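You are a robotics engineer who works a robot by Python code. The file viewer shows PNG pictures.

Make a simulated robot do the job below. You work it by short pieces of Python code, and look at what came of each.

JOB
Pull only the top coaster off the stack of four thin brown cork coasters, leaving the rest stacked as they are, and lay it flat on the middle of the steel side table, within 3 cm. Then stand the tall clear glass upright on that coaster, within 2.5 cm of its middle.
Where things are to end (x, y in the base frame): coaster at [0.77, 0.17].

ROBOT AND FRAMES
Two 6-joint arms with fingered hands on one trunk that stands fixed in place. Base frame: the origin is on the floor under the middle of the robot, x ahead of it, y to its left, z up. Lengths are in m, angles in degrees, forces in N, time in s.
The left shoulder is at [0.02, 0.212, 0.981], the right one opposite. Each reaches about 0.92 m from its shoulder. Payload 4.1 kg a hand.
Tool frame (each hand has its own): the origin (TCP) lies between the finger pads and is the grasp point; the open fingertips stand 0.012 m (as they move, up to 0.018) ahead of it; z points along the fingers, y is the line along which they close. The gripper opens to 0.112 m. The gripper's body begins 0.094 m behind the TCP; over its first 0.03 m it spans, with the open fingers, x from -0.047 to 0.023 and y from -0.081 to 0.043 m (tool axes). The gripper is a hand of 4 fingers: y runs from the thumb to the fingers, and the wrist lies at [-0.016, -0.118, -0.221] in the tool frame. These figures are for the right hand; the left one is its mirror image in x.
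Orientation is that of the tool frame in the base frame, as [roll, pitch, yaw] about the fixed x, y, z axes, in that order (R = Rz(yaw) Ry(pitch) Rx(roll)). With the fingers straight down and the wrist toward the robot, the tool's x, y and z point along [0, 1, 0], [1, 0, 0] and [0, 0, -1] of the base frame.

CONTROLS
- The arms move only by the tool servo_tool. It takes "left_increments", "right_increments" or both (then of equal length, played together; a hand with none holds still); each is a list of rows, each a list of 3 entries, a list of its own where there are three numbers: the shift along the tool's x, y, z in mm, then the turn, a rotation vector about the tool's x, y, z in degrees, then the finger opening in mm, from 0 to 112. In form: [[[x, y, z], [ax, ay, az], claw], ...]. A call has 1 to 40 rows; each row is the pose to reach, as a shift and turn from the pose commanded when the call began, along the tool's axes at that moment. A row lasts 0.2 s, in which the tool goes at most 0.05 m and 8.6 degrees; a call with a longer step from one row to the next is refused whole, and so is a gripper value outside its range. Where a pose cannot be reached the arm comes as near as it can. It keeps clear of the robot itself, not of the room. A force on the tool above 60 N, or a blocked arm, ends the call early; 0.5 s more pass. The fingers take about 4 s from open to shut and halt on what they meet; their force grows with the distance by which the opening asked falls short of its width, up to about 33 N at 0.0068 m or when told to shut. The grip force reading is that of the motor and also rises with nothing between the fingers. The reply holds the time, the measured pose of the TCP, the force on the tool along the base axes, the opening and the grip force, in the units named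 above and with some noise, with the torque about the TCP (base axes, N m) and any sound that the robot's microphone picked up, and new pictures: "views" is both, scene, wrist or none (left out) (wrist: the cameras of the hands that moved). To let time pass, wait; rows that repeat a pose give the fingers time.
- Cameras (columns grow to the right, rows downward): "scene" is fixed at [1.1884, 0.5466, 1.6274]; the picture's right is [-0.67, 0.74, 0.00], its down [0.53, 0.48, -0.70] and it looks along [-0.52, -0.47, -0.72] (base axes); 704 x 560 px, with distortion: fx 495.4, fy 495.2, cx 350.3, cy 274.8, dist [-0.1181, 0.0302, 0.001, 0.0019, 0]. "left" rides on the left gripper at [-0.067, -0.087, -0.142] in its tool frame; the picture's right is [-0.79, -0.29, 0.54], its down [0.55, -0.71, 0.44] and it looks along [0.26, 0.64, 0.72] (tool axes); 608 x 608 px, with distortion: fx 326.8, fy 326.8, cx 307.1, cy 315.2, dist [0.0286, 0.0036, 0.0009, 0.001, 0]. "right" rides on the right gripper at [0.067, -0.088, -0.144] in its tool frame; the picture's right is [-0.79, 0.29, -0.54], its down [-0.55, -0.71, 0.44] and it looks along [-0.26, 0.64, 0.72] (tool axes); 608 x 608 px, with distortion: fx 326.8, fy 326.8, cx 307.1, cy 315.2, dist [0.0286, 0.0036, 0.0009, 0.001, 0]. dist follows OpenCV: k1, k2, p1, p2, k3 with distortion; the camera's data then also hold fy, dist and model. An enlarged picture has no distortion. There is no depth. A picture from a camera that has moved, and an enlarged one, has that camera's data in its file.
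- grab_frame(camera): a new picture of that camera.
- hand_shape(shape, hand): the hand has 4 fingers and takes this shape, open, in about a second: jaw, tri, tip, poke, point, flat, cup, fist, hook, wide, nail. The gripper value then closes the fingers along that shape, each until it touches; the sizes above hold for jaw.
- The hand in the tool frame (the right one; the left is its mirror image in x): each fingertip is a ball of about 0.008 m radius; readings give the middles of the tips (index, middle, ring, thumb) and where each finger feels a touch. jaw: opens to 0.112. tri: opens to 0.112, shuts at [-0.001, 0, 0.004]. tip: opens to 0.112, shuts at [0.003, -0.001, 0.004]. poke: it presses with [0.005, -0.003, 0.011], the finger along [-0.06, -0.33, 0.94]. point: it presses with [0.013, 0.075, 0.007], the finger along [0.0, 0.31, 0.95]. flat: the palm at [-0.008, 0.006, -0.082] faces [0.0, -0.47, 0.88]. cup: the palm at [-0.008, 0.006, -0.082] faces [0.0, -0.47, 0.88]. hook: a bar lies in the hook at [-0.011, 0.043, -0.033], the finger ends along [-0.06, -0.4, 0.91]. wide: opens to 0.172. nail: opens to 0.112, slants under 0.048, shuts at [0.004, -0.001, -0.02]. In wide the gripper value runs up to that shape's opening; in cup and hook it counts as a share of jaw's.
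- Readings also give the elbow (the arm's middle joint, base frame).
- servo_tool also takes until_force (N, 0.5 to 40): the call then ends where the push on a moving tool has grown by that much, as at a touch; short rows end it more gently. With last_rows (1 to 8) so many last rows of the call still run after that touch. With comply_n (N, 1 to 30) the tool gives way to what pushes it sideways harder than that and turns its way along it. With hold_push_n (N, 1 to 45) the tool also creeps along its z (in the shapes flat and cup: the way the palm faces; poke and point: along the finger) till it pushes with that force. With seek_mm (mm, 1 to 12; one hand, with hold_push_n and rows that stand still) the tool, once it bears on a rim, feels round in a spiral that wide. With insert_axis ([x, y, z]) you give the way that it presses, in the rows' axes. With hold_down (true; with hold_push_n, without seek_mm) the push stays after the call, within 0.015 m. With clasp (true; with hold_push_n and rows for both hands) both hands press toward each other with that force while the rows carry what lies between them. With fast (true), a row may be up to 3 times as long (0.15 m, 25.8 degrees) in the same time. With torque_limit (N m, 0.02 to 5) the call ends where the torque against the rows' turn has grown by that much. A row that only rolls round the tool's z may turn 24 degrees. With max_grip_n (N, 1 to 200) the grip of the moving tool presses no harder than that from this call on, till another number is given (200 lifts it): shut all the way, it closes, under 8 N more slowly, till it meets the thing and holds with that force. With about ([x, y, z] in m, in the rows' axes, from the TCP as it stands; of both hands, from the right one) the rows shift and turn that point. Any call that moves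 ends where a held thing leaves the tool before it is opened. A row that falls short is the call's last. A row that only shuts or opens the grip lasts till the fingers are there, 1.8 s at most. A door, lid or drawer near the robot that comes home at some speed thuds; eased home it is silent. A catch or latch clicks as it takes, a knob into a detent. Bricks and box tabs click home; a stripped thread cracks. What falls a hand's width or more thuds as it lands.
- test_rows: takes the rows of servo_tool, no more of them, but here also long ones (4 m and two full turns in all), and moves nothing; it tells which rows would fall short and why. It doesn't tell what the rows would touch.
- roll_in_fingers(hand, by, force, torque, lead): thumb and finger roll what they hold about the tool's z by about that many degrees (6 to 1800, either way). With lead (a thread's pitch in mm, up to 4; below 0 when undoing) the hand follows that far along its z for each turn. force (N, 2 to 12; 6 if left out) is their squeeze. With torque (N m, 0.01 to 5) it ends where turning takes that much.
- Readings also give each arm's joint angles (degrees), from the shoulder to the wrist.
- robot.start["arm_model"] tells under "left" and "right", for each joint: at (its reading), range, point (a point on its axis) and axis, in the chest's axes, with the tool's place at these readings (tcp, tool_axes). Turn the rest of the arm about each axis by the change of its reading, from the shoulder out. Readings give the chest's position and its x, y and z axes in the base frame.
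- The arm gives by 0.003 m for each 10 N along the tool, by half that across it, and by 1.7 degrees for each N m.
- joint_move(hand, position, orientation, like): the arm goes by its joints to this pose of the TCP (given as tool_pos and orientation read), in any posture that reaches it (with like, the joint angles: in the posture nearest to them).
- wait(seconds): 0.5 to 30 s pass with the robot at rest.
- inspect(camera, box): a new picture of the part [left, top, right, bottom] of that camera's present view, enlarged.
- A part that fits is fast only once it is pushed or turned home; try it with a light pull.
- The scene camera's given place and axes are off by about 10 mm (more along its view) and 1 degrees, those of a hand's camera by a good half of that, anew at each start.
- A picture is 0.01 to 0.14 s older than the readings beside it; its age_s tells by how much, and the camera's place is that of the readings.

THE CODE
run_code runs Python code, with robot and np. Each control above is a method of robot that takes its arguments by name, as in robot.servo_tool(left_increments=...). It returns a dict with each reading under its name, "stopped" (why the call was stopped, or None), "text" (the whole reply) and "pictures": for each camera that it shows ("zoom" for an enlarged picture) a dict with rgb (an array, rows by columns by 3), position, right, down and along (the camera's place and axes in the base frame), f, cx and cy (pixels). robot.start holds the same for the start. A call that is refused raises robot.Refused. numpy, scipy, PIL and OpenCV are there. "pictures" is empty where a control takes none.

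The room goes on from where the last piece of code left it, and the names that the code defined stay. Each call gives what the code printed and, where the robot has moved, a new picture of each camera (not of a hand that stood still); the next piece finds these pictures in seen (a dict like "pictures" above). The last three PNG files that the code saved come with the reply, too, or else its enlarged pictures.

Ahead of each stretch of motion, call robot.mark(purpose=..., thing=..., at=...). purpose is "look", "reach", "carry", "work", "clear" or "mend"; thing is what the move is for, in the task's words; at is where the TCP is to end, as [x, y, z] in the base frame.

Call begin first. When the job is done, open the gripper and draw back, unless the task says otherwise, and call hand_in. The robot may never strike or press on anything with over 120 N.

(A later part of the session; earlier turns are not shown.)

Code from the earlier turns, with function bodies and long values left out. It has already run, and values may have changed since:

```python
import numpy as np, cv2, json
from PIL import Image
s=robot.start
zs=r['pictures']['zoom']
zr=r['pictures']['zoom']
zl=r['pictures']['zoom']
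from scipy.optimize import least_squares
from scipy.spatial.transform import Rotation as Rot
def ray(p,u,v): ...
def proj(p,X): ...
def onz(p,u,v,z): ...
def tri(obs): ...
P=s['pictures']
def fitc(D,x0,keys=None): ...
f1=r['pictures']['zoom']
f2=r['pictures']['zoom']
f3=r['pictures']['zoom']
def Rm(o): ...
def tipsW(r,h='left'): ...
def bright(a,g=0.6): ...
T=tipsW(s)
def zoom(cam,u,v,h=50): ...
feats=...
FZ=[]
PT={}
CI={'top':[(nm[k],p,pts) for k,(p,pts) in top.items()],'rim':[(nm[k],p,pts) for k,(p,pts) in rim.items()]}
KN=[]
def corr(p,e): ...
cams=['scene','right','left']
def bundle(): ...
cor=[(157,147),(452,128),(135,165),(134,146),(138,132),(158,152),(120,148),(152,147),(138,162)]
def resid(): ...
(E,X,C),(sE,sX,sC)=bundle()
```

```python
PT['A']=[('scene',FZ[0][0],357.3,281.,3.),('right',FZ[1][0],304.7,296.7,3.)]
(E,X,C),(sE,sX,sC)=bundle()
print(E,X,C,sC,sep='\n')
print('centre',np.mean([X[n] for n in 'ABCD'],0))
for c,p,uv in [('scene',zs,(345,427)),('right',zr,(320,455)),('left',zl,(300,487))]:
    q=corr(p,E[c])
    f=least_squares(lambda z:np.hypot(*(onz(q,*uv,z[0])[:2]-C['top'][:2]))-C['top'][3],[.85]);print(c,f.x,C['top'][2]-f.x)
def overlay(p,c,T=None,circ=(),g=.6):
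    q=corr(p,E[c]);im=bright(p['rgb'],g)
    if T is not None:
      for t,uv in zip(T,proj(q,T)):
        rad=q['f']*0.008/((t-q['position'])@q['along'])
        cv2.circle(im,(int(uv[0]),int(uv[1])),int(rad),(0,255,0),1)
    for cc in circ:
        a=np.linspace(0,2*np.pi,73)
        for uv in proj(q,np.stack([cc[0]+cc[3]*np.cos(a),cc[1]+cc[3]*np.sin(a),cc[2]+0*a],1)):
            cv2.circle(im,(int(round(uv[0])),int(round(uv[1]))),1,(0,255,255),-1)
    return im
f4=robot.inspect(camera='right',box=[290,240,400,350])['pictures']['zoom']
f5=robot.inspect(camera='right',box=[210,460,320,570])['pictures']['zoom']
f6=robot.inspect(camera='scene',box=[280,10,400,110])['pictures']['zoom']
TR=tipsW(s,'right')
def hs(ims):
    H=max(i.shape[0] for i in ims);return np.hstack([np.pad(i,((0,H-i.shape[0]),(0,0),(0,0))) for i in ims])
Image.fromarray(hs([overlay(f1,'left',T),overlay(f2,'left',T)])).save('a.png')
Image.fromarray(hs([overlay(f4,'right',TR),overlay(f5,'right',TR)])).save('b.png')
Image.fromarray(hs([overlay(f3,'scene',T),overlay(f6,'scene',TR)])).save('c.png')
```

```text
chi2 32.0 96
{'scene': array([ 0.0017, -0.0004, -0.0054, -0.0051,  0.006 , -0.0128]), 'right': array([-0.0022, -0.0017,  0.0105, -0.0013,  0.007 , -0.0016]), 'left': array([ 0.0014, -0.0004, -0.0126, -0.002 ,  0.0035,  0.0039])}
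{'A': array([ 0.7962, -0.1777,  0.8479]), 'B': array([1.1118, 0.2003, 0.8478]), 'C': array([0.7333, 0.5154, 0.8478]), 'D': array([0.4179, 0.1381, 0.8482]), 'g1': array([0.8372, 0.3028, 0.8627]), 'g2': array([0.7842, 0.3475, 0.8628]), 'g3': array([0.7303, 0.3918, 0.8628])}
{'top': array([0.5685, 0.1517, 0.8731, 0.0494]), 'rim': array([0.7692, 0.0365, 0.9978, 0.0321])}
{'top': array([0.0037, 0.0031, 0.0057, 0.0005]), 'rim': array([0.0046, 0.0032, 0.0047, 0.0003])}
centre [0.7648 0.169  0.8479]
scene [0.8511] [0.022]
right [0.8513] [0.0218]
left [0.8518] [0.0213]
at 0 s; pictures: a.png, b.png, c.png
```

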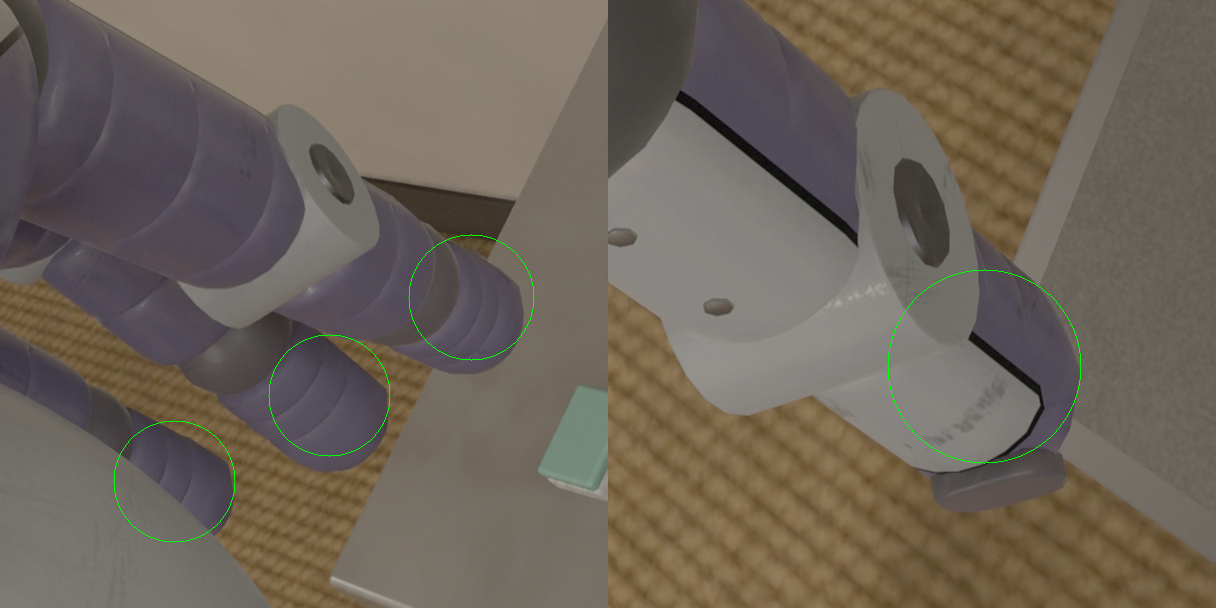

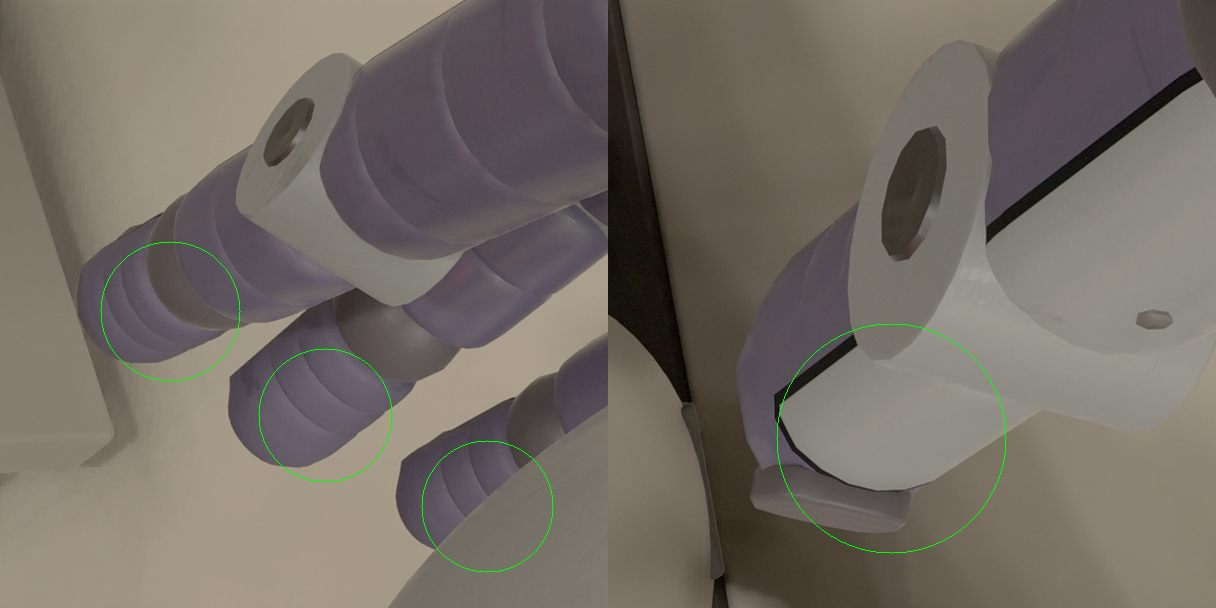

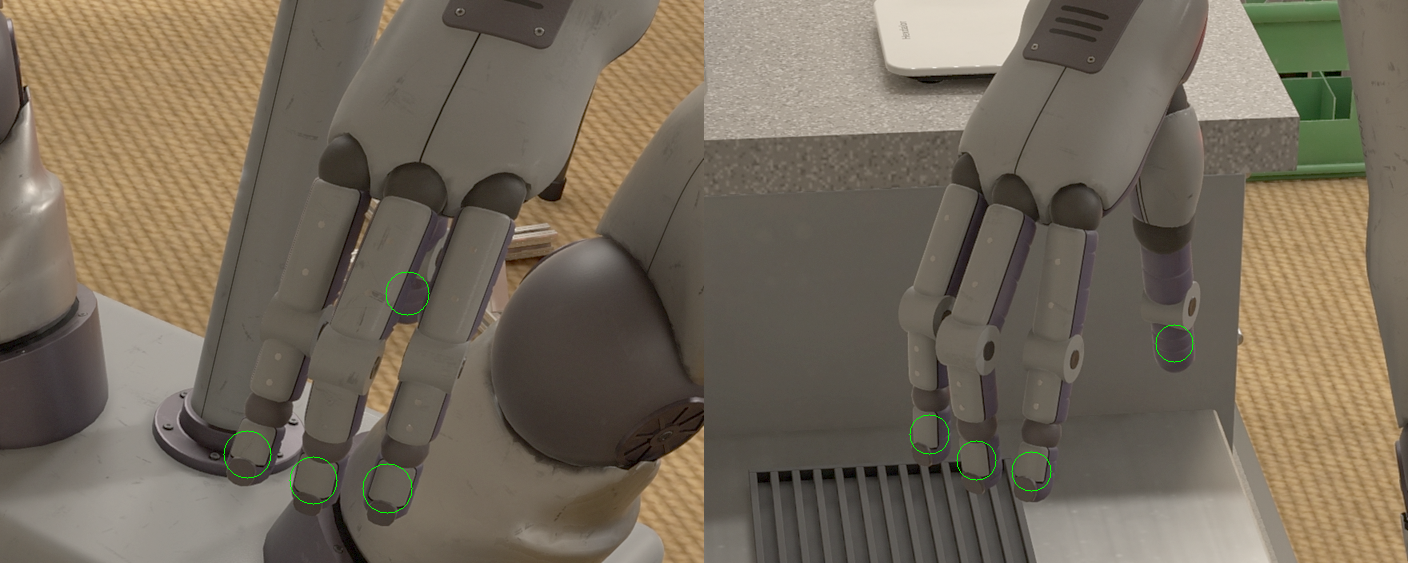

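```python
from scipy.spatial.transform import Slerp
from scipy.interpolate import CubicSpline, PchipInterpolator
cmd={h:(np.array(s[h+'_tool_pos']),Rm(s[h+'_orientation'])) for h in ['left','right']}
def row(h,p,R,o):
    p0,R0=cmd[h]
    return [(R0.T@(np.array(p)-p0)*1000).tolist(),np.degrees(Rot.from_matrix(R0.T@R).as_rotvec()).tolist(),float(o)]
def test(h,poses):
    r=robot.test_rows(**{h+'_increments':[row(h,p,R,100) for p,R in poses]});print(r['text']);return r
Rd=Rm([180,0,90])
test('left',[([.5685,.152,.92],Rd),([.5685,.152,.88],Rd),([.6,.152,.91],Rd),([.77,.17,.89],Rd),([.77,.17,.86],Rd),([.77,.17,.92],Rd)])
def Rside(h,az,pitch):
    a,p=np.radians([az,pitch])
    z=np.array([np.cos(a)*np.cos(p),np.sin(a)*np.cos(p),-np.sin(p)])
    y=np.array([-np.sin(a),np.cos(a),0])*(1 if h=='left' else -1)
    return np.stack([np.cross(y,z),y,z],1)
# own kinematics
AM=s['arm_model'];CH=np.array(s['chest position'])
def fk(h,q):
    m=AM[h];R=np.eye(3);t=np.zeros(3);pts=[]
    for i in range(7):
        pt=np.array(m['point'][i]);pts.append(R@pt+t+CH)
        Ri=Rot.from_rotvec(np.array(m['axis'][i])*np.radians(q[i]-m['at'][i])).as_matrix()
        t=t+R@(pt-Ri@pt);R=R@Ri
    return R@np.array(m['tcp'])+t+CH,R@np.array(m['tool_axes']).T,np.array(pts)
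def ik(h,p,R,q0):
    idx=[0,1,3,4,5,6];rg=np.array(AM[h]['range'])[idx]
    def f(x):
        q=np.zeros(7);q[idx]=x;a,b,_=fk(h,q)
        return np.r_[a-p,.2*Rot.from_matrix(b@R.T).as_rotvec()]
    o=least_squares(f,np.array(q0)[idx],bounds=(rg[:,0],rg[:,1]));q=np.zeros(7);q[idx]=o.x
    return q,np.linalg.norm(o.fun)
for h in ['right','left']:
  for az in ([-10,0,10,20] if h=='right' else [-10,10,25]):
    for pit in [10,25,40]:
        R=Rside(h,az,pit)
        q,e=ik(h,np.array([.775,.037,.935]),R,AM[h]['at']);q2,e2=ik(h,np.array([.775,.17,.945]),R,q)
        print(h,az,pit,q.round(),round(e,3),q2.round(),round(e2,3),fk(h,q)[2][5])
```

```text
every row is in reach
left fingertips at the last pose, as now bent (base frame): [[0.832, 0.159, 0.916], [0.833, 0.182, 0.916], [0.833, 0.205, 0.92], [0.705, 0.171, 0.918]]
right -10 10 [-34.  97.   0.   2.  82. -78. -10.] 0.021 [-41.  98.   0.   2.  84. -73. -10.] 0.075 [0.5553 0.1678 0.9578]
right -10 25 [-34.  98.   0.  14. -88.  81. 172.] 0.019 [-41.  98.   0.  15. -87.  76. 172.] 0.073 [0.5702 0.1679 1.014 ]
right -10 40 [-34.  89.   0.  25. -78.  81. 166.] 0.032 [-41.  91.   0.  25. -79.  76. 170.] 0.083 [0.5793 0.1533 1.0554]
right 0 10 [-33.  90.   0.  19.  80. -74.  -1.] 0.0 [-40.  98.   0.   2.  84. -69. -12.] 0.049 [0.5541 0.1552 0.9572]
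right 0 25 [-33. 103.   0.   3. -87.  75. 163.] 0.0 [-40.  97.   0.  18. -89.  72. 172.] 0.047 [0.5674 0.1552 1.0136]
right 0 40 [-34.  88.   0.  25. -78.  77. 160.] 0.01 [-41.  91.   0.  25. -80.  72. 165.] 0.061 [0.5836 0.1454 1.0611]
right 10 10 [-32.  79.   0.  44.  72. -66.  13.] 0.0 [-39.  98.   0.   2.  85. -63. -13.] 0.024 [0.5369 0.115  0.9572]
right 10 25 [-33.  90.   0.  28. -90.  71. 172.] 0.032 [-39.  96.   0.  21. -90.  67. 172.] 0.022 [0.5823 0.1535 1.0258]
right 10 40 [-32.  76.   0.  51. -84.  66. 169.] 0.0 [-40.  90.   0.  25. -80.  67. 160.] 0.04 [0.577  0.1221 1.0647]
right 20 10 [-30.  73.   0.  58.  62. -59.  23.] 0.0 [-38.  97.   0.   2.  86. -57. -15.] 0.0 [0.527  0.0725 0.9572]
right 20 25 [-29.  70.   0.  51.  82. -53.  -6.] 0.0 [-37.  93.   0.   2. 101. -60. -36.] 0.01 [0.5395 0.0771 1.0136]
right 20 40 [-29.  68.   0.  65. -92.  56. 172.] 0.004 [-39.  89.   0.  25. -79.  62. 153.] 0.02 [0.5689 0.0883 1.0684]
left -10 10 [-27.  71.   0.  59.  65. -65.  23.] 0.0 [-16.  60.   0.  76.  53. -61.  32.] 0.0 [ 0.5369 -0.041   0.9572]
left -10 25 [-27.  76.   0.  50. -89.  67. 172.] 0.053 [-15.  57.   0.  74. -94.  54. 172.] 0.065 [ 0.6033 -0.0786  1.0589]
left -10 40 [-27.  67.   0.  65. -88.  63. 172.] 0.01 [-15.  55.   0.  79. -94.  54. 172.] 0.018 [ 0.5869 -0.0521  1.0736]
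left 10 10 [-28. 104.   0.   2. -97.  80. 172.] 0.026 [-19. 101.   0.   2. -99.  79. 172.] 0.048 [ 0.5878 -0.1216  0.9824]
left 10 25 [-29. 101.   0.   2. -88.  81. 165.] 0.0 [-21.  97.   0.   2. -88.  80. 159.] 0.035 [ 0.591  -0.1154  1.0136]
left 10 40 [-30.  87.   0.  25. -78.  82. 163.] 0.008 [-20.  68.   0.  57. -82.  74. 172.] 0.009 [ 0.6073 -0.1033  1.0619]
left 25 10 [-29. 105.   0.   2. -97.  86. 172.] 0.047 [-20. 101.   0.   2. -98.  86. 172.] 0.026 [ 0.584  -0.1279  0.9836]
left 25 25 [-30.  98.   0.  10. -87.  88. 172.] 0.035 [-21.  97.   0.   5. -89.  87. 168.] 0.0 [ 0.5938 -0.1251  1.0163]
left 25 40 [-31.  88.   0.  25. -77.  88. 171.] 0.043 [-22.  84.   0.  25. -78.  88. 165.] 0.009 [ 0.6036 -0.1116  1.0552]
at 0 s; pictures: scene
```

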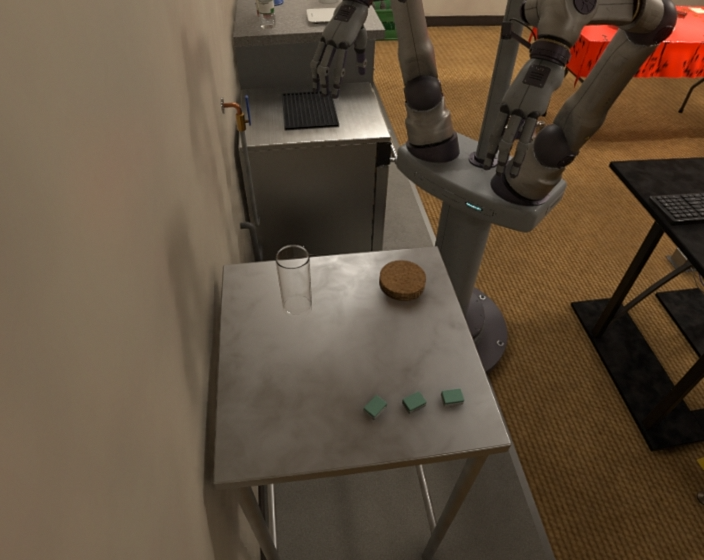

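```python
opn={'left':112.,'right':112.}
def ease(t): return .5-.5*np.cos(np.pi*t)
def plan(h,wps,n,o=None,ofrac=(0,1)):
    # wps: list of (pos,R); smooth curve from the commanded pose
    p0,R0=cmd[h]
    ps=np.array([p0]+[w[0] for w in wps],float);Rs=[R0]+[w[1] for w in wps]
    rv=np.array([Rot.from_matrix(R0.T@R).as_rotvec() for R in Rs])
    d=np.r_[0,np.cumsum(np.hypot(np.linalg.norm(np.diff(ps,axis=0),axis=1),.25*np.linalg.norm(np.diff(rv,axis=0),axis=1))+1e-6)];d/=d[-1]
    fp=PchipInterpolator(d,ps);fr=PchipInterpolator(d,rv)
    o=opn[h] if o is None else o
    out=[]
    for i in range(1,n+1):
        u=ease(i/n);k=np.clip((i/n-ofrac[0])/(ofrac[1]-ofrac[0]),0,1)
        out.append((fp(u),R0@Rot.from_rotvec(fr(u)).as_matrix(),opn[h]+(o-opn[h])*k))
    return out
def run(h,pl,quiet=False,**kw):
    r=robot.servo_tool(**{h+'_increments':[row(h,*x) for x in pl]},**kw)
    if r['stopped']: cmd[h]=(np.array(r[h+'_tool_pos']),Rm(r[h+'_orientation']))
    else: cmd[h]=(np.array(pl[-1][0]),pl[-1][1])
    opn[h]=pl[-1][2]
    if not quiet: show(r,h)
    return r
def show(r,h):
    oth='right' if h=='left' else 'left'
    print('stopped:',r['stopped']);print('\n'.join(l for l in r['text'].split('\n') if not l.startswith((oth,'chest'))))
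robot.mark(purpose='reach',thing='top coaster',at=[.569,.152,.915])
r=robot.hand_shape(shape='tri',hand='left');show(r,'left')
r=run('left',plan('left',[([.569,.152,.915],Rd)],14,o=84))
rh=r;print(tipsW(r))
```

```text
stopped: None
clock: 0.9
left_tool_pos: [0.4531, 0.2558, 1.1813]
left_orientation: [-180.0, -0.1, 100.7]
left_ft_force: [0.0, 0.4, 0.5]
left_torque: [0.03, 0.01, 0.01]
left_opening: 0.1119
left_gripper_force: 0.1
left_shape: tri
left_fingertips: [[-0.0123, 0.0629, 0.004], [0.0111, 0.0643, 0.0045], [0.027, -0.0175, -0.0363], [-0.0002, -0.0638, 0.0028]]
left_joint angles: [-27.0, 0.4, 0.0, 97.9, -42.8, 63.0, 44.6]
left_elbow: [0.0529, 0.3195, 1.3357]
stopped: None
clock: 4.2
left_tool_pos: [0.5677, 0.1514, 0.9156]
left_orientation: [-179.7, 0.0, 90.2]
left_ft_force: [-1.0, 0.2, -0.4]
left_torque: [0.03, 0.03, 0.02]
left_opening: 0.0818
left_gripper_force: 0.1
left_shape: tri
left_fingertips: [[-0.0109, 0.0502, 0.0048], [0.0116, 0.0497, 0.0043], [0.0267, -0.0202, -0.0452], [0.0001, -0.05, 0.0037]]
left_joint angles: [-11.7, 27.5, 0.0, 119.2, -94.6, 23.1, 92.8]
left_elbow: [0.2199, 0.2784, 1.2875]
left joints allow a turn about the tool's z of: [10.0, -130.0]
[[0.6179 0.1407 0.9105]
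 [0.6173 0.1632 0.911 ]
 [0.5476 0.178  0.9609]
 [0.5177 0.1513 0.9122]]
at 4 s; pictures: scene, left
```

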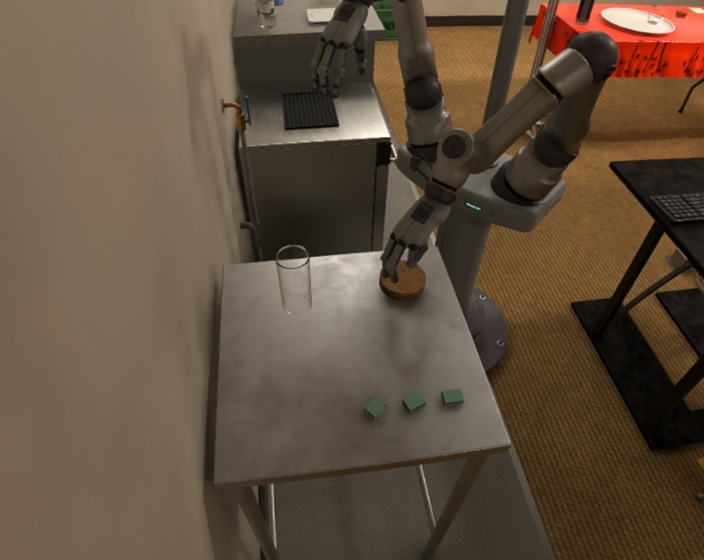

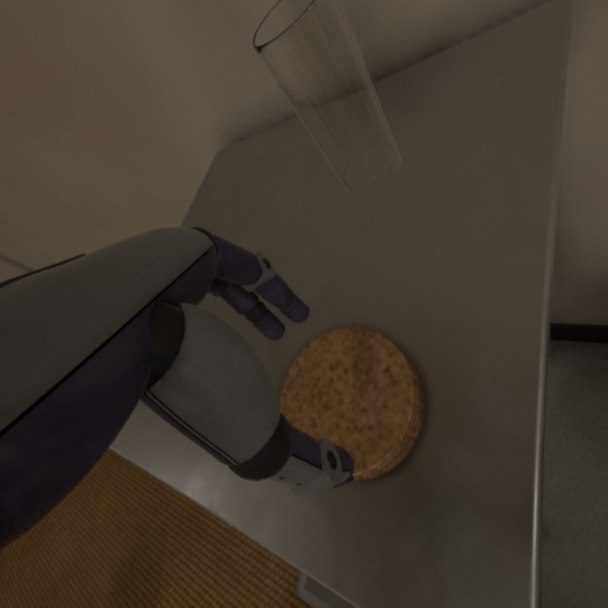

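```python
T2=tipsW(rh)
h_l=robot.inspect(camera='left',box=[235,285,445,495])['pictures']['zoom']
h_s=robot.inspect(camera='scene',box=[355,225,455,305])['pictures']['zoom']
h_r=robot.inspect(camera='right',box=[0,160,150,310])['pictures']['zoom']
for n,p,c in [('a',h_l,'left'),('b',h_s,'scene'),('c',h_r,'right')]:
    Image.fromarray(cv2.resize(overlay(p,c,T2,[C['top']]),None,fx=2,fy=2,interpolation=cv2.INTER_CUBIC)).save(n+'.png')
```

```text
at 4 s; pictures: a.png, b.png, c.png
```

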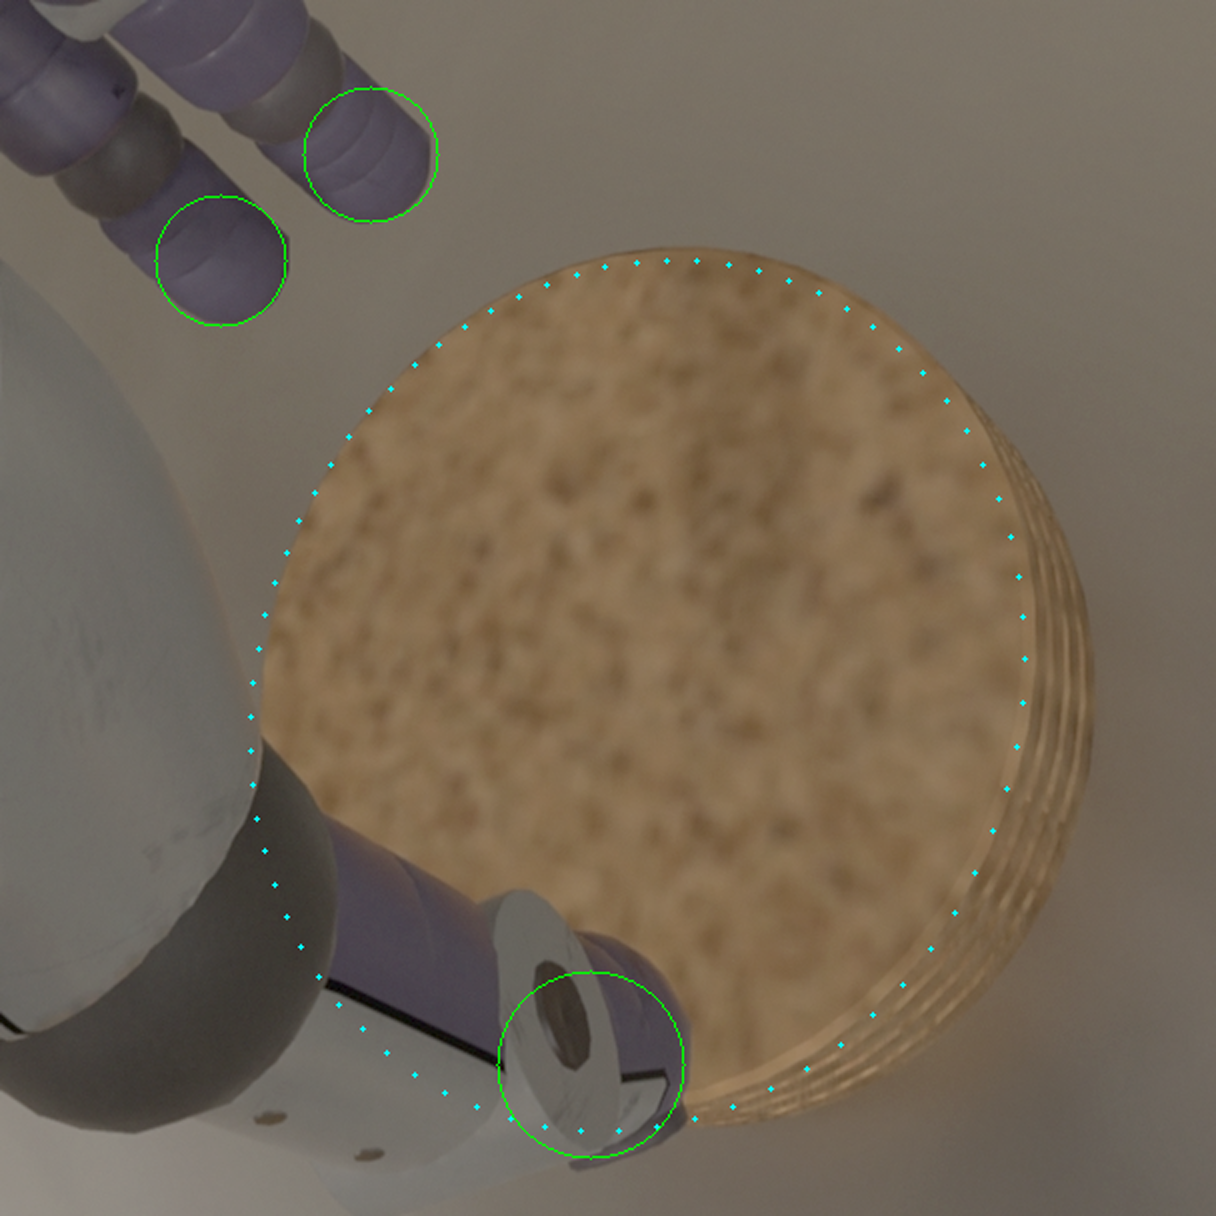

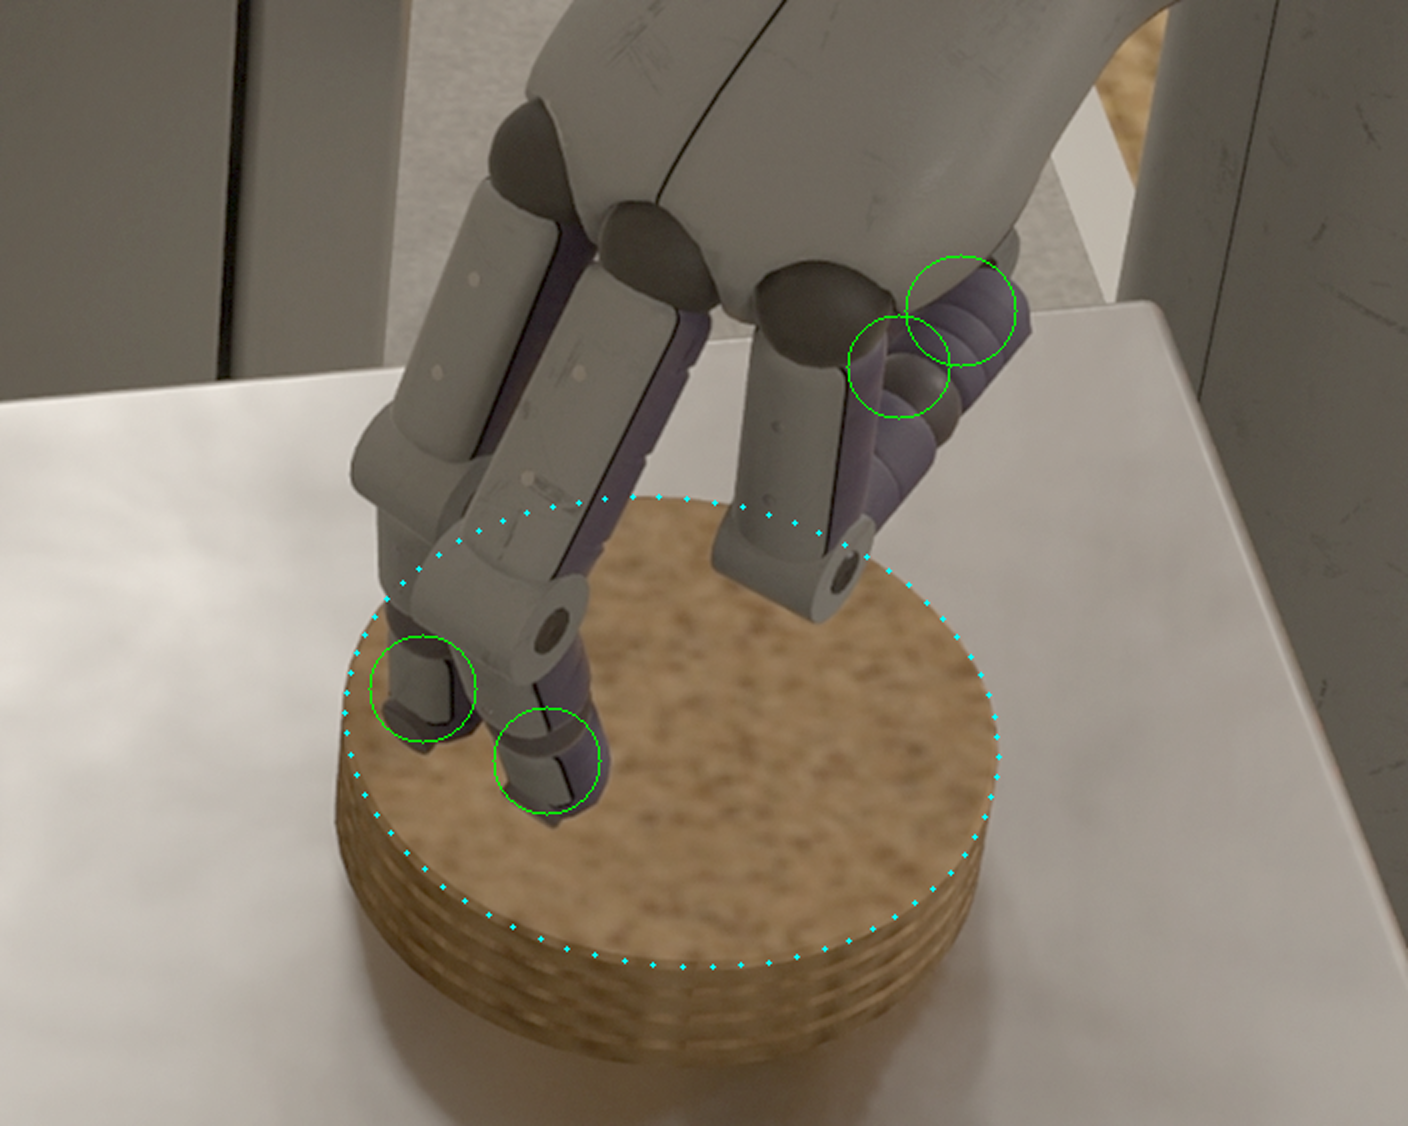

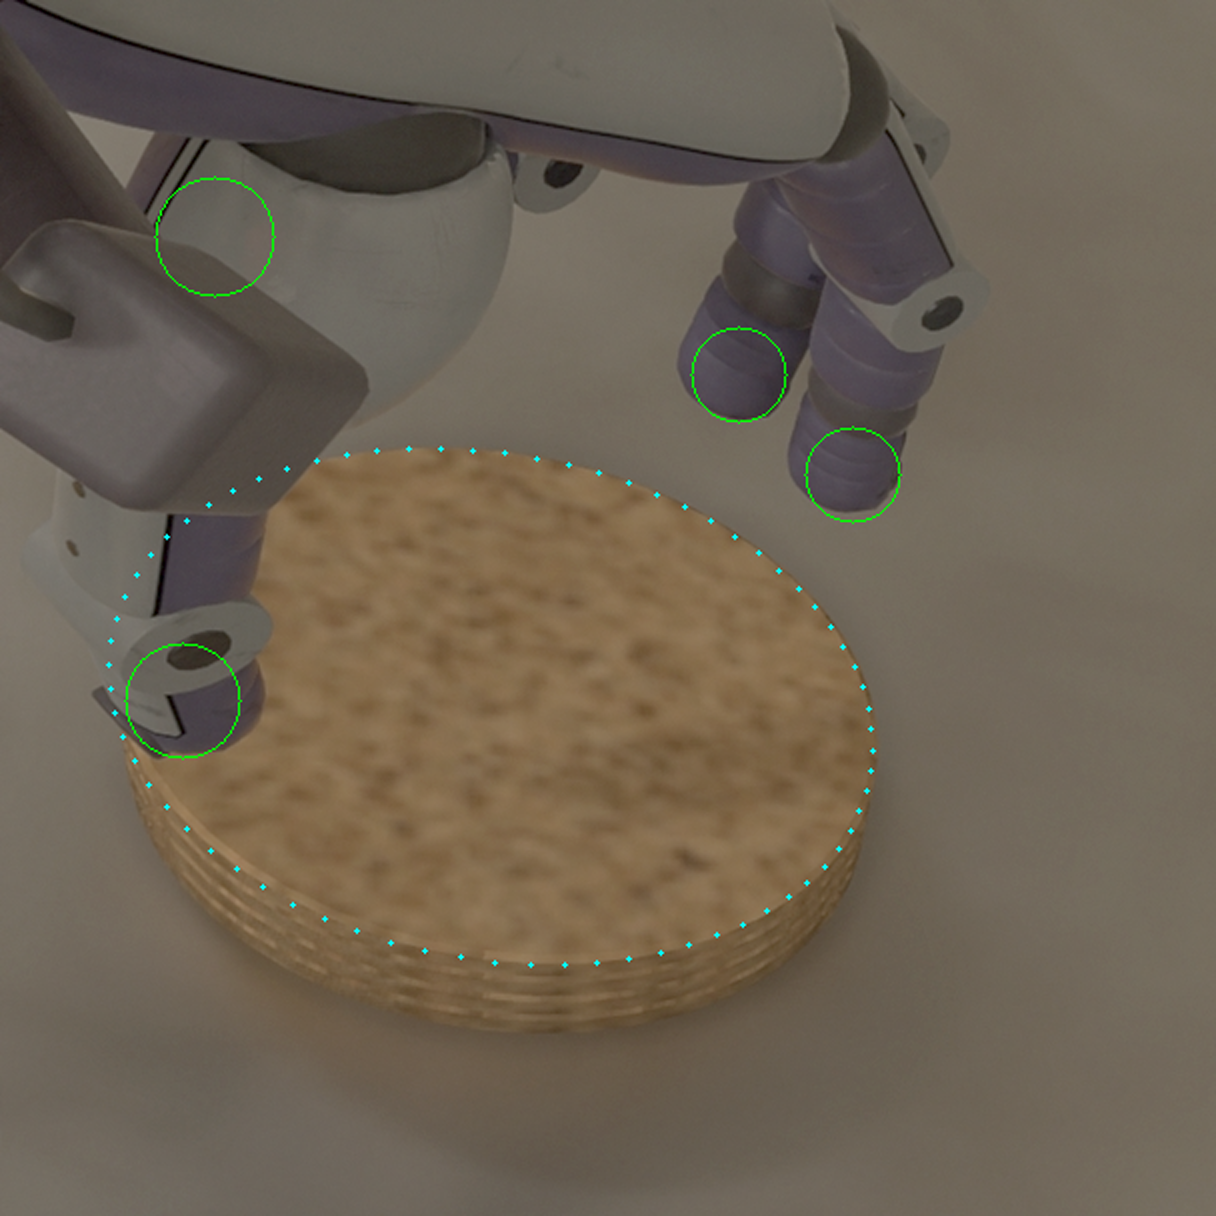

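```python
CI['top'].append(('left',h_l,[(u/2,v/2) for u,v in [(263,700),(290,545),(360,420),(470,322),(570,268),(690,246),(800,266),(900,330),(975,420),(1020,530),(1035,660),(1018,790),(960,910),(880,1000),(780,1065),(700,1095)]]))
KN[:]=[('left',h_l,T2[0],366/2,157/2,5),('left',h_l,T2[1],221/2,259/2,5),('left',h_l,T2[3],595/2,1058/2,8),
('right',h_r,T2[0],849/2,467/2,4),('right',h_r,T2[1],735/2,371/2,4),('right',h_r,T2[3],190/2,697/2,5),
('scene',h_s,T2[0],430/2,690/2,4),('scene',h_s,T2[1],553/2,764/2,4)]
(E,X,C),(sE,sX,sC)=bundle()
print(E,X,C,sC,sep='\n')
print('centre',np.mean([X[n] for n in 'ABCD'],0))
for c,p,uv in [('scene',zs,(345,427)),('right',zr,(320,455)),('left',zl,(300,487)),('left',h_l,(1010/2,960/2))]:
    q=corr(p,E[c])
    f=least_squares(lambda z:np.hypot(*(onz(q,*uv,z[0])[:2]-C['top'][:2]))-C['top'][3],[.85]);print(c,f.x,C['top'][2]-f.x)
Image.fromarray(hs([overlay(h_l,'left',T2,[C['top']]),overlay(h_r,'right',T2,[C['top']])])).save('a.png')
```

```text
chi2 39.7 128
{'scene': array([ 0.0007, -0.0008, -0.0088, -0.0049,  0.0057, -0.0117]), 'right': array([-0.0011, -0.0007,  0.0081, -0.0022,  0.0089, -0.0019]), 'left': array([ 0.001 ,  0.0007, -0.0144,  0.0003,  0.0051,  0.0026])}
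{'A': array([ 0.7969, -0.1807,  0.8476]), 'B': array([1.114 , 0.1987, 0.8476]), 'C': array([0.7339, 0.5154, 0.8472]), 'D': array([0.4171, 0.1369, 0.8478]), 'g1': array([0.8382, 0.3019, 0.8621]), 'g2': array([0.7851, 0.3469, 0.8623]), 'g3': array([0.7309, 0.3913, 0.8622])}
{'top': array([0.5683, 0.1503, 0.8727, 0.0496]), 'rim': array([0.7697, 0.0348, 0.9982, 0.0323])}
{'top': array([0.0006, 0.0006, 0.0008, 0.0002]), 'rim': array([0.0011, 0.001 , 0.0009, 0.0002])}
centre [0.7655 0.1676 0.8475]
scene [0.8506] [0.0221]
right [0.8509] [0.0218]
left [0.851] [0.0217]
left [0.851] [0.0217]
at 4 s; pictures: a.png
```

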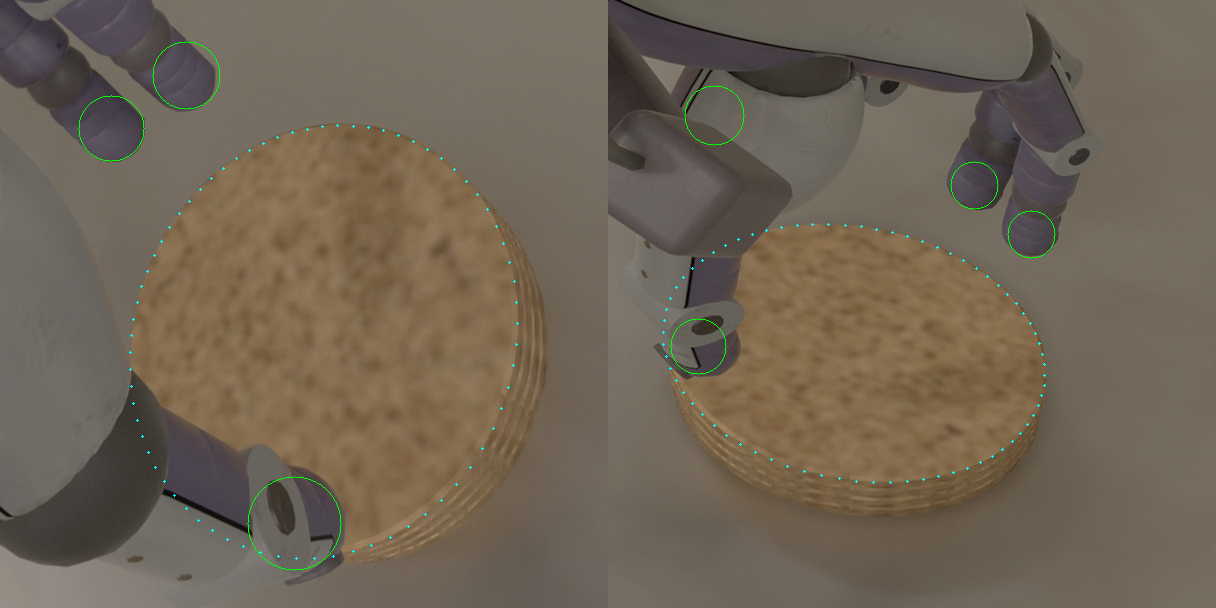

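```python
Rg=Rot.from_euler('y',-.7,degrees=True).as_matrix()@Rd
robot.mark(purpose='reach',thing='top coaster',at=[.568,.150,.877])
r=run('left',plan('left',[([.5688,.1508,.8762],Rg)],12,o=112,ofrac=(0,.35)),until_force=4)
def look3(r,h='left',circ=None,boxes=None):
    T=tipsW(r,h);print(T)
    boxes=boxes or {'left':[215,270,455,540],'scene':[355,230,455,310],'right':[0,170,140,310]}
    out={}
    for n,(c,b) in zip('abc',boxes.items()):
        p=robot.inspect(camera=c,box=b)['pictures']['zoom'];out[c]=p
        Image.fromarray(cv2.resize(overlay(p,c,T[[0,1,3]],circ if circ is not None else [C['top']]),None,fx=1.6,fy=1.6,interpolation=cv2.INTER_CUBIC)).save(n+'.png')
    return out
Z=look3(r)
```

```text
stopped: None
clock: 7.1
left_tool_pos: [0.5679, 0.1508, 0.8757]
left_orientation: [179.5, 0.1, 90.1]
left_ft_force: [0.5, -0.1, 0.0]
left_torque: [0.0, 0.02, -0.02]
left_opening: 0.112
left_gripper_force: 0.1
left_shape: tri
left_fingertips: [[-0.0126, 0.0634, 0.004], [0.0106, 0.0642, 0.0054], [0.0267, -0.0202, -0.0452], [0.0001, -0.0634, 0.0022]]
left_joint angles: [-7.4, 31.1, 0.0, 121.7, -115.1, 22.6, 110.7]
left_elbow: [0.2387, 0.2893, 1.2746]
left joints allow a turn about the tool's z of: [100.0, -140.0]
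[[0.6314 0.1383 0.8723]
 [0.6321 0.1615 0.8708]
 [0.5473 0.1775 0.9207]
 [0.5045 0.1508 0.8729]]
at 7 s; pictures: scene, left, a.png, b.png, c.png
```

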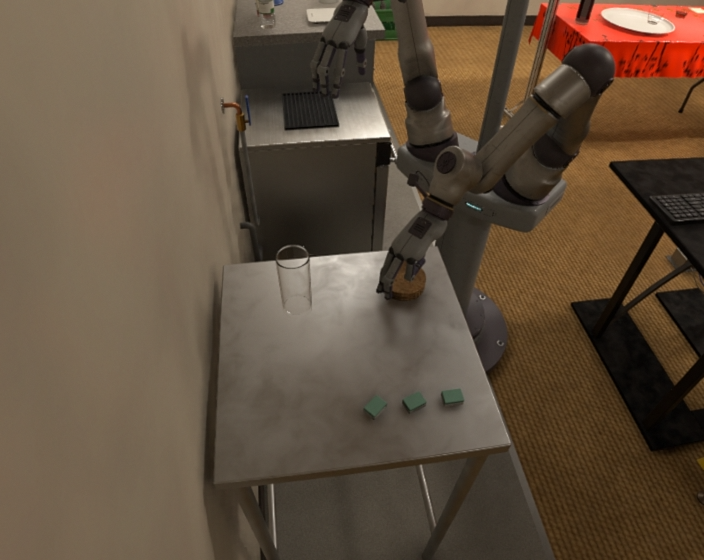

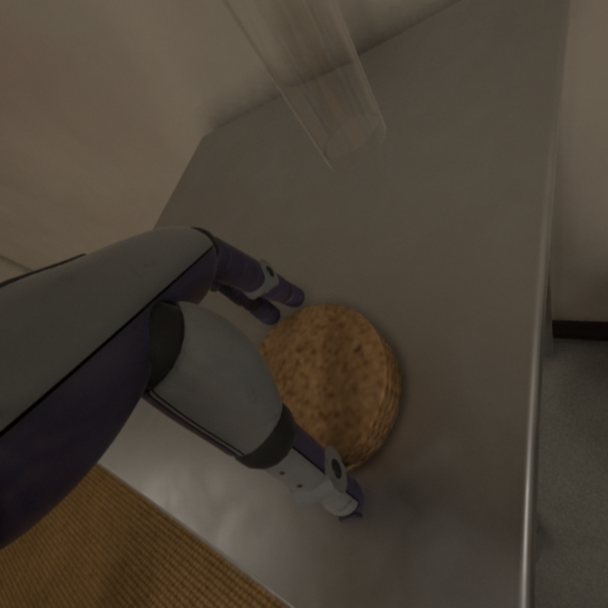

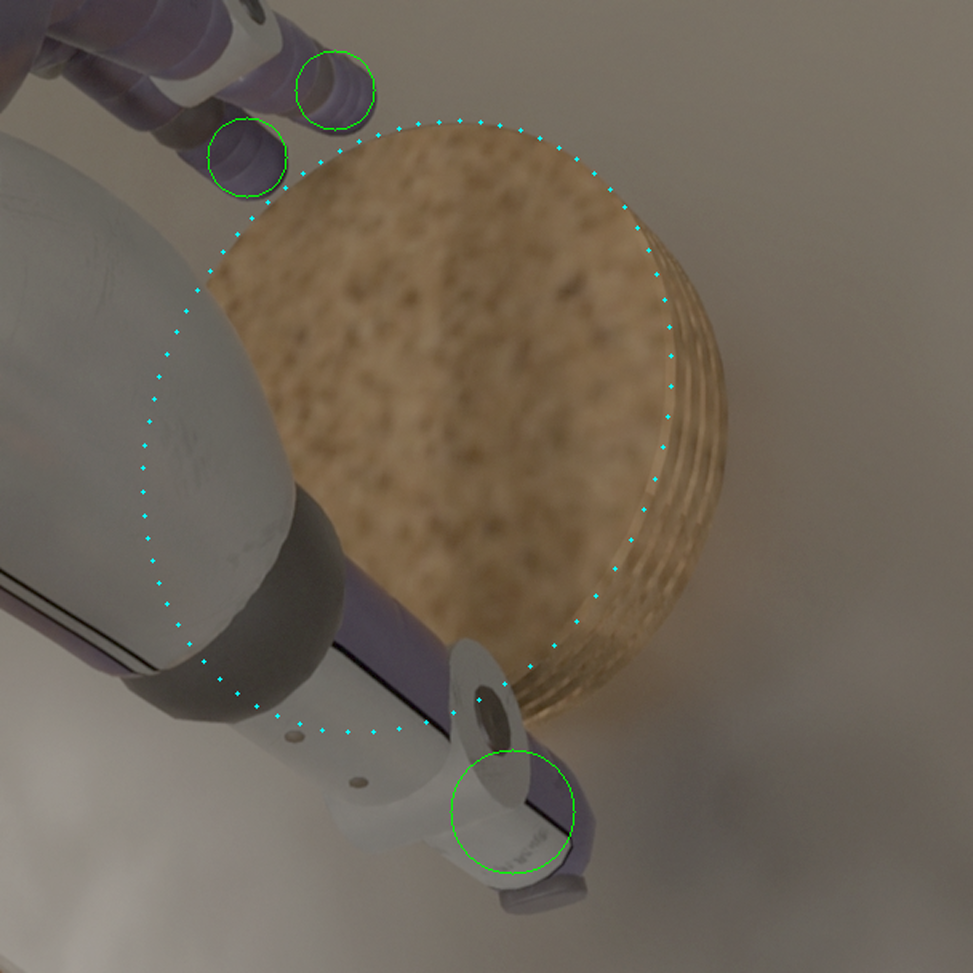

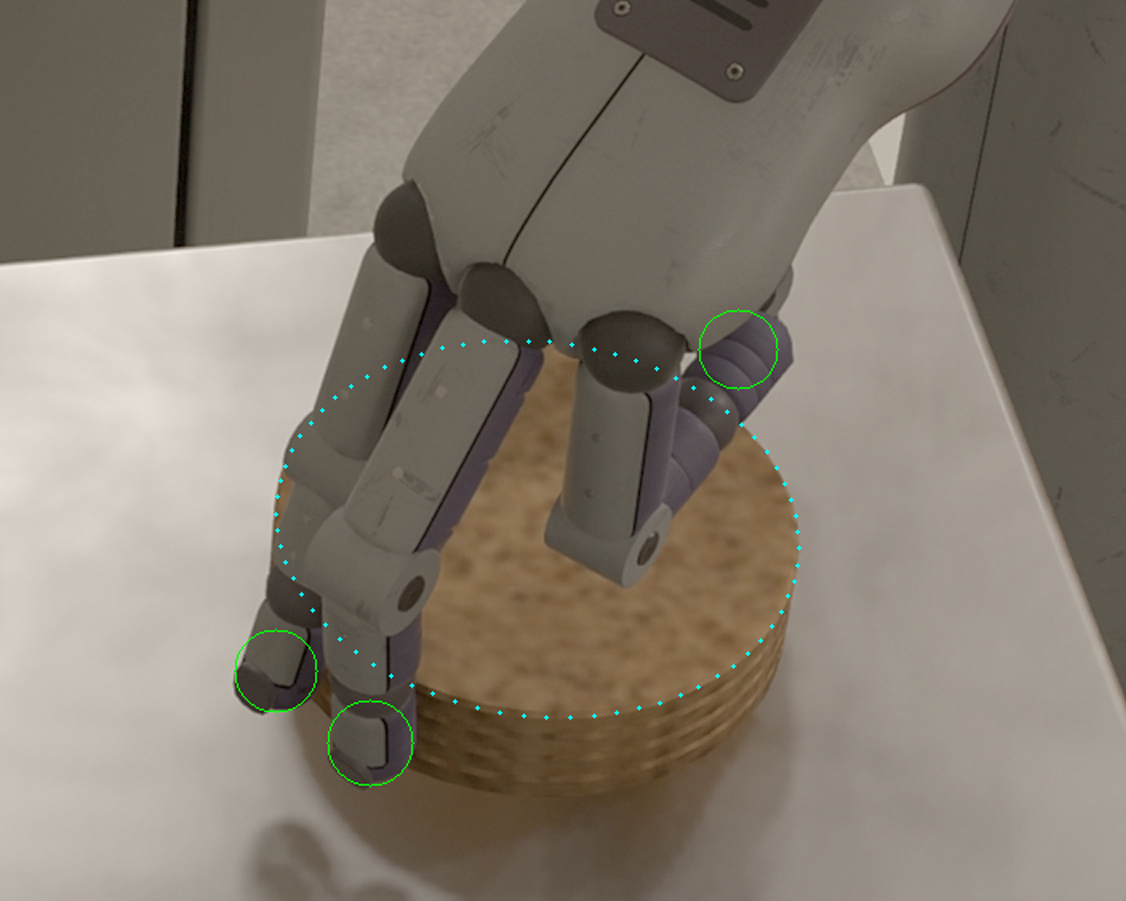

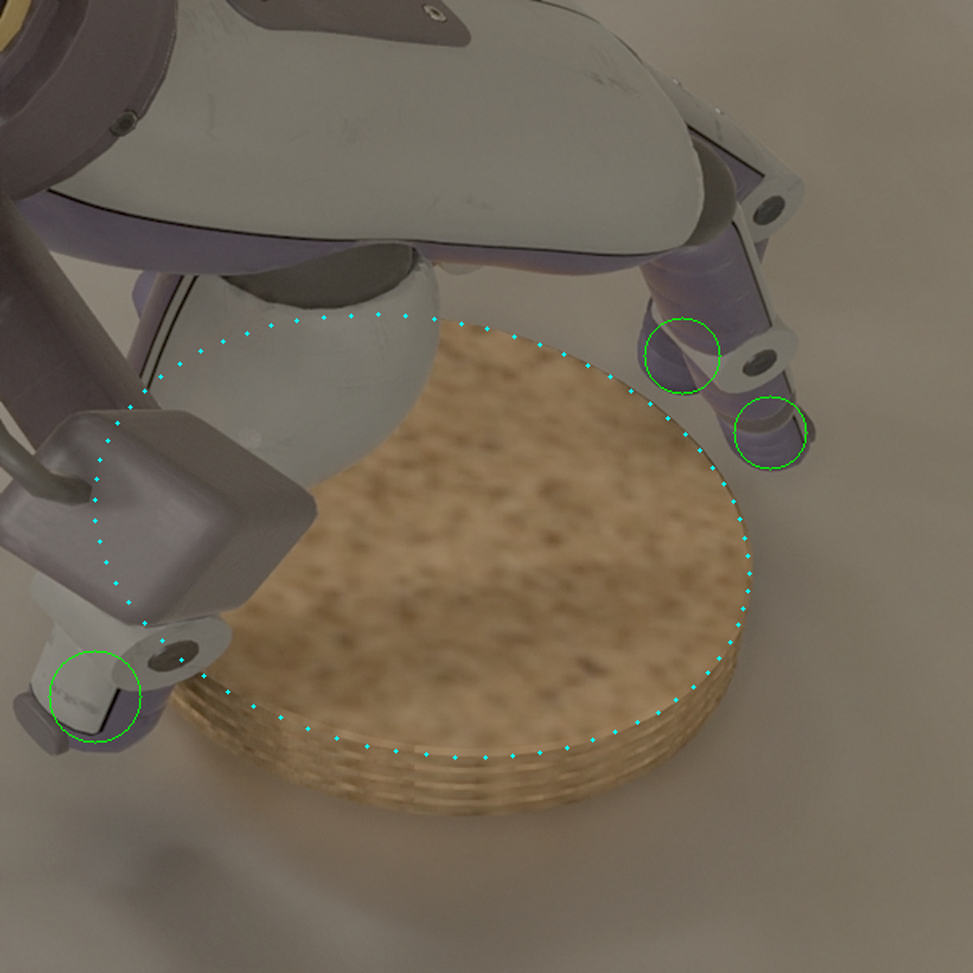

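```python
robot.mark(purpose='reach',thing='top coaster',at=[.568,.150,.877])
pg=np.array([.5688,.1506,.8772])
r=run('left',[(pg,Rg,0)]*4,max_grip_n=4)
rg=r
Z=look3(r)
```

```text
stopped: None
clock: 8.4
left_tool_pos: [0.5677, 0.1517, 0.8763]
left_orientation: [179.5, 0.1, 90.1]
left_ft_force: [0.1, -0.7, -0.1]
left_mean force: [-0.28, -0.01, 0.08]
left_torque: [-0.03, 0.0, 0.0]
left_opening: 0.0944
left_gripper_force: 4.4
left_shape: tri
left_fingertips: [[-0.0114, 0.0559, 0.0036], [0.0108, 0.0574, 0.0045], [0.0274, -0.0222, -0.0496], [-0.0003, -0.0552, 0.003]]
left_touch: [[-0.0099, 0.0507, 0.0037], [0.01, 0.0497, 0.0045], -, [-0.0005, -0.048, 0.0024]]
left_joint angles: [-7.5, 30.9, 0.0, 121.6, -114.7, 22.6, 110.3]
left_elbow: [0.2382, 0.2879, 1.2717]
left joints allow a turn about the tool's z of: [30.0, -140.0]
[[0.6236 0.1404 0.8732]
 [0.6251 0.1626 0.8723]
 [0.545  0.1791 0.9257]
 [0.5125 0.1513 0.8728]]
at 8 s; pictures: scene, left, a.png, b.png, c.png
```

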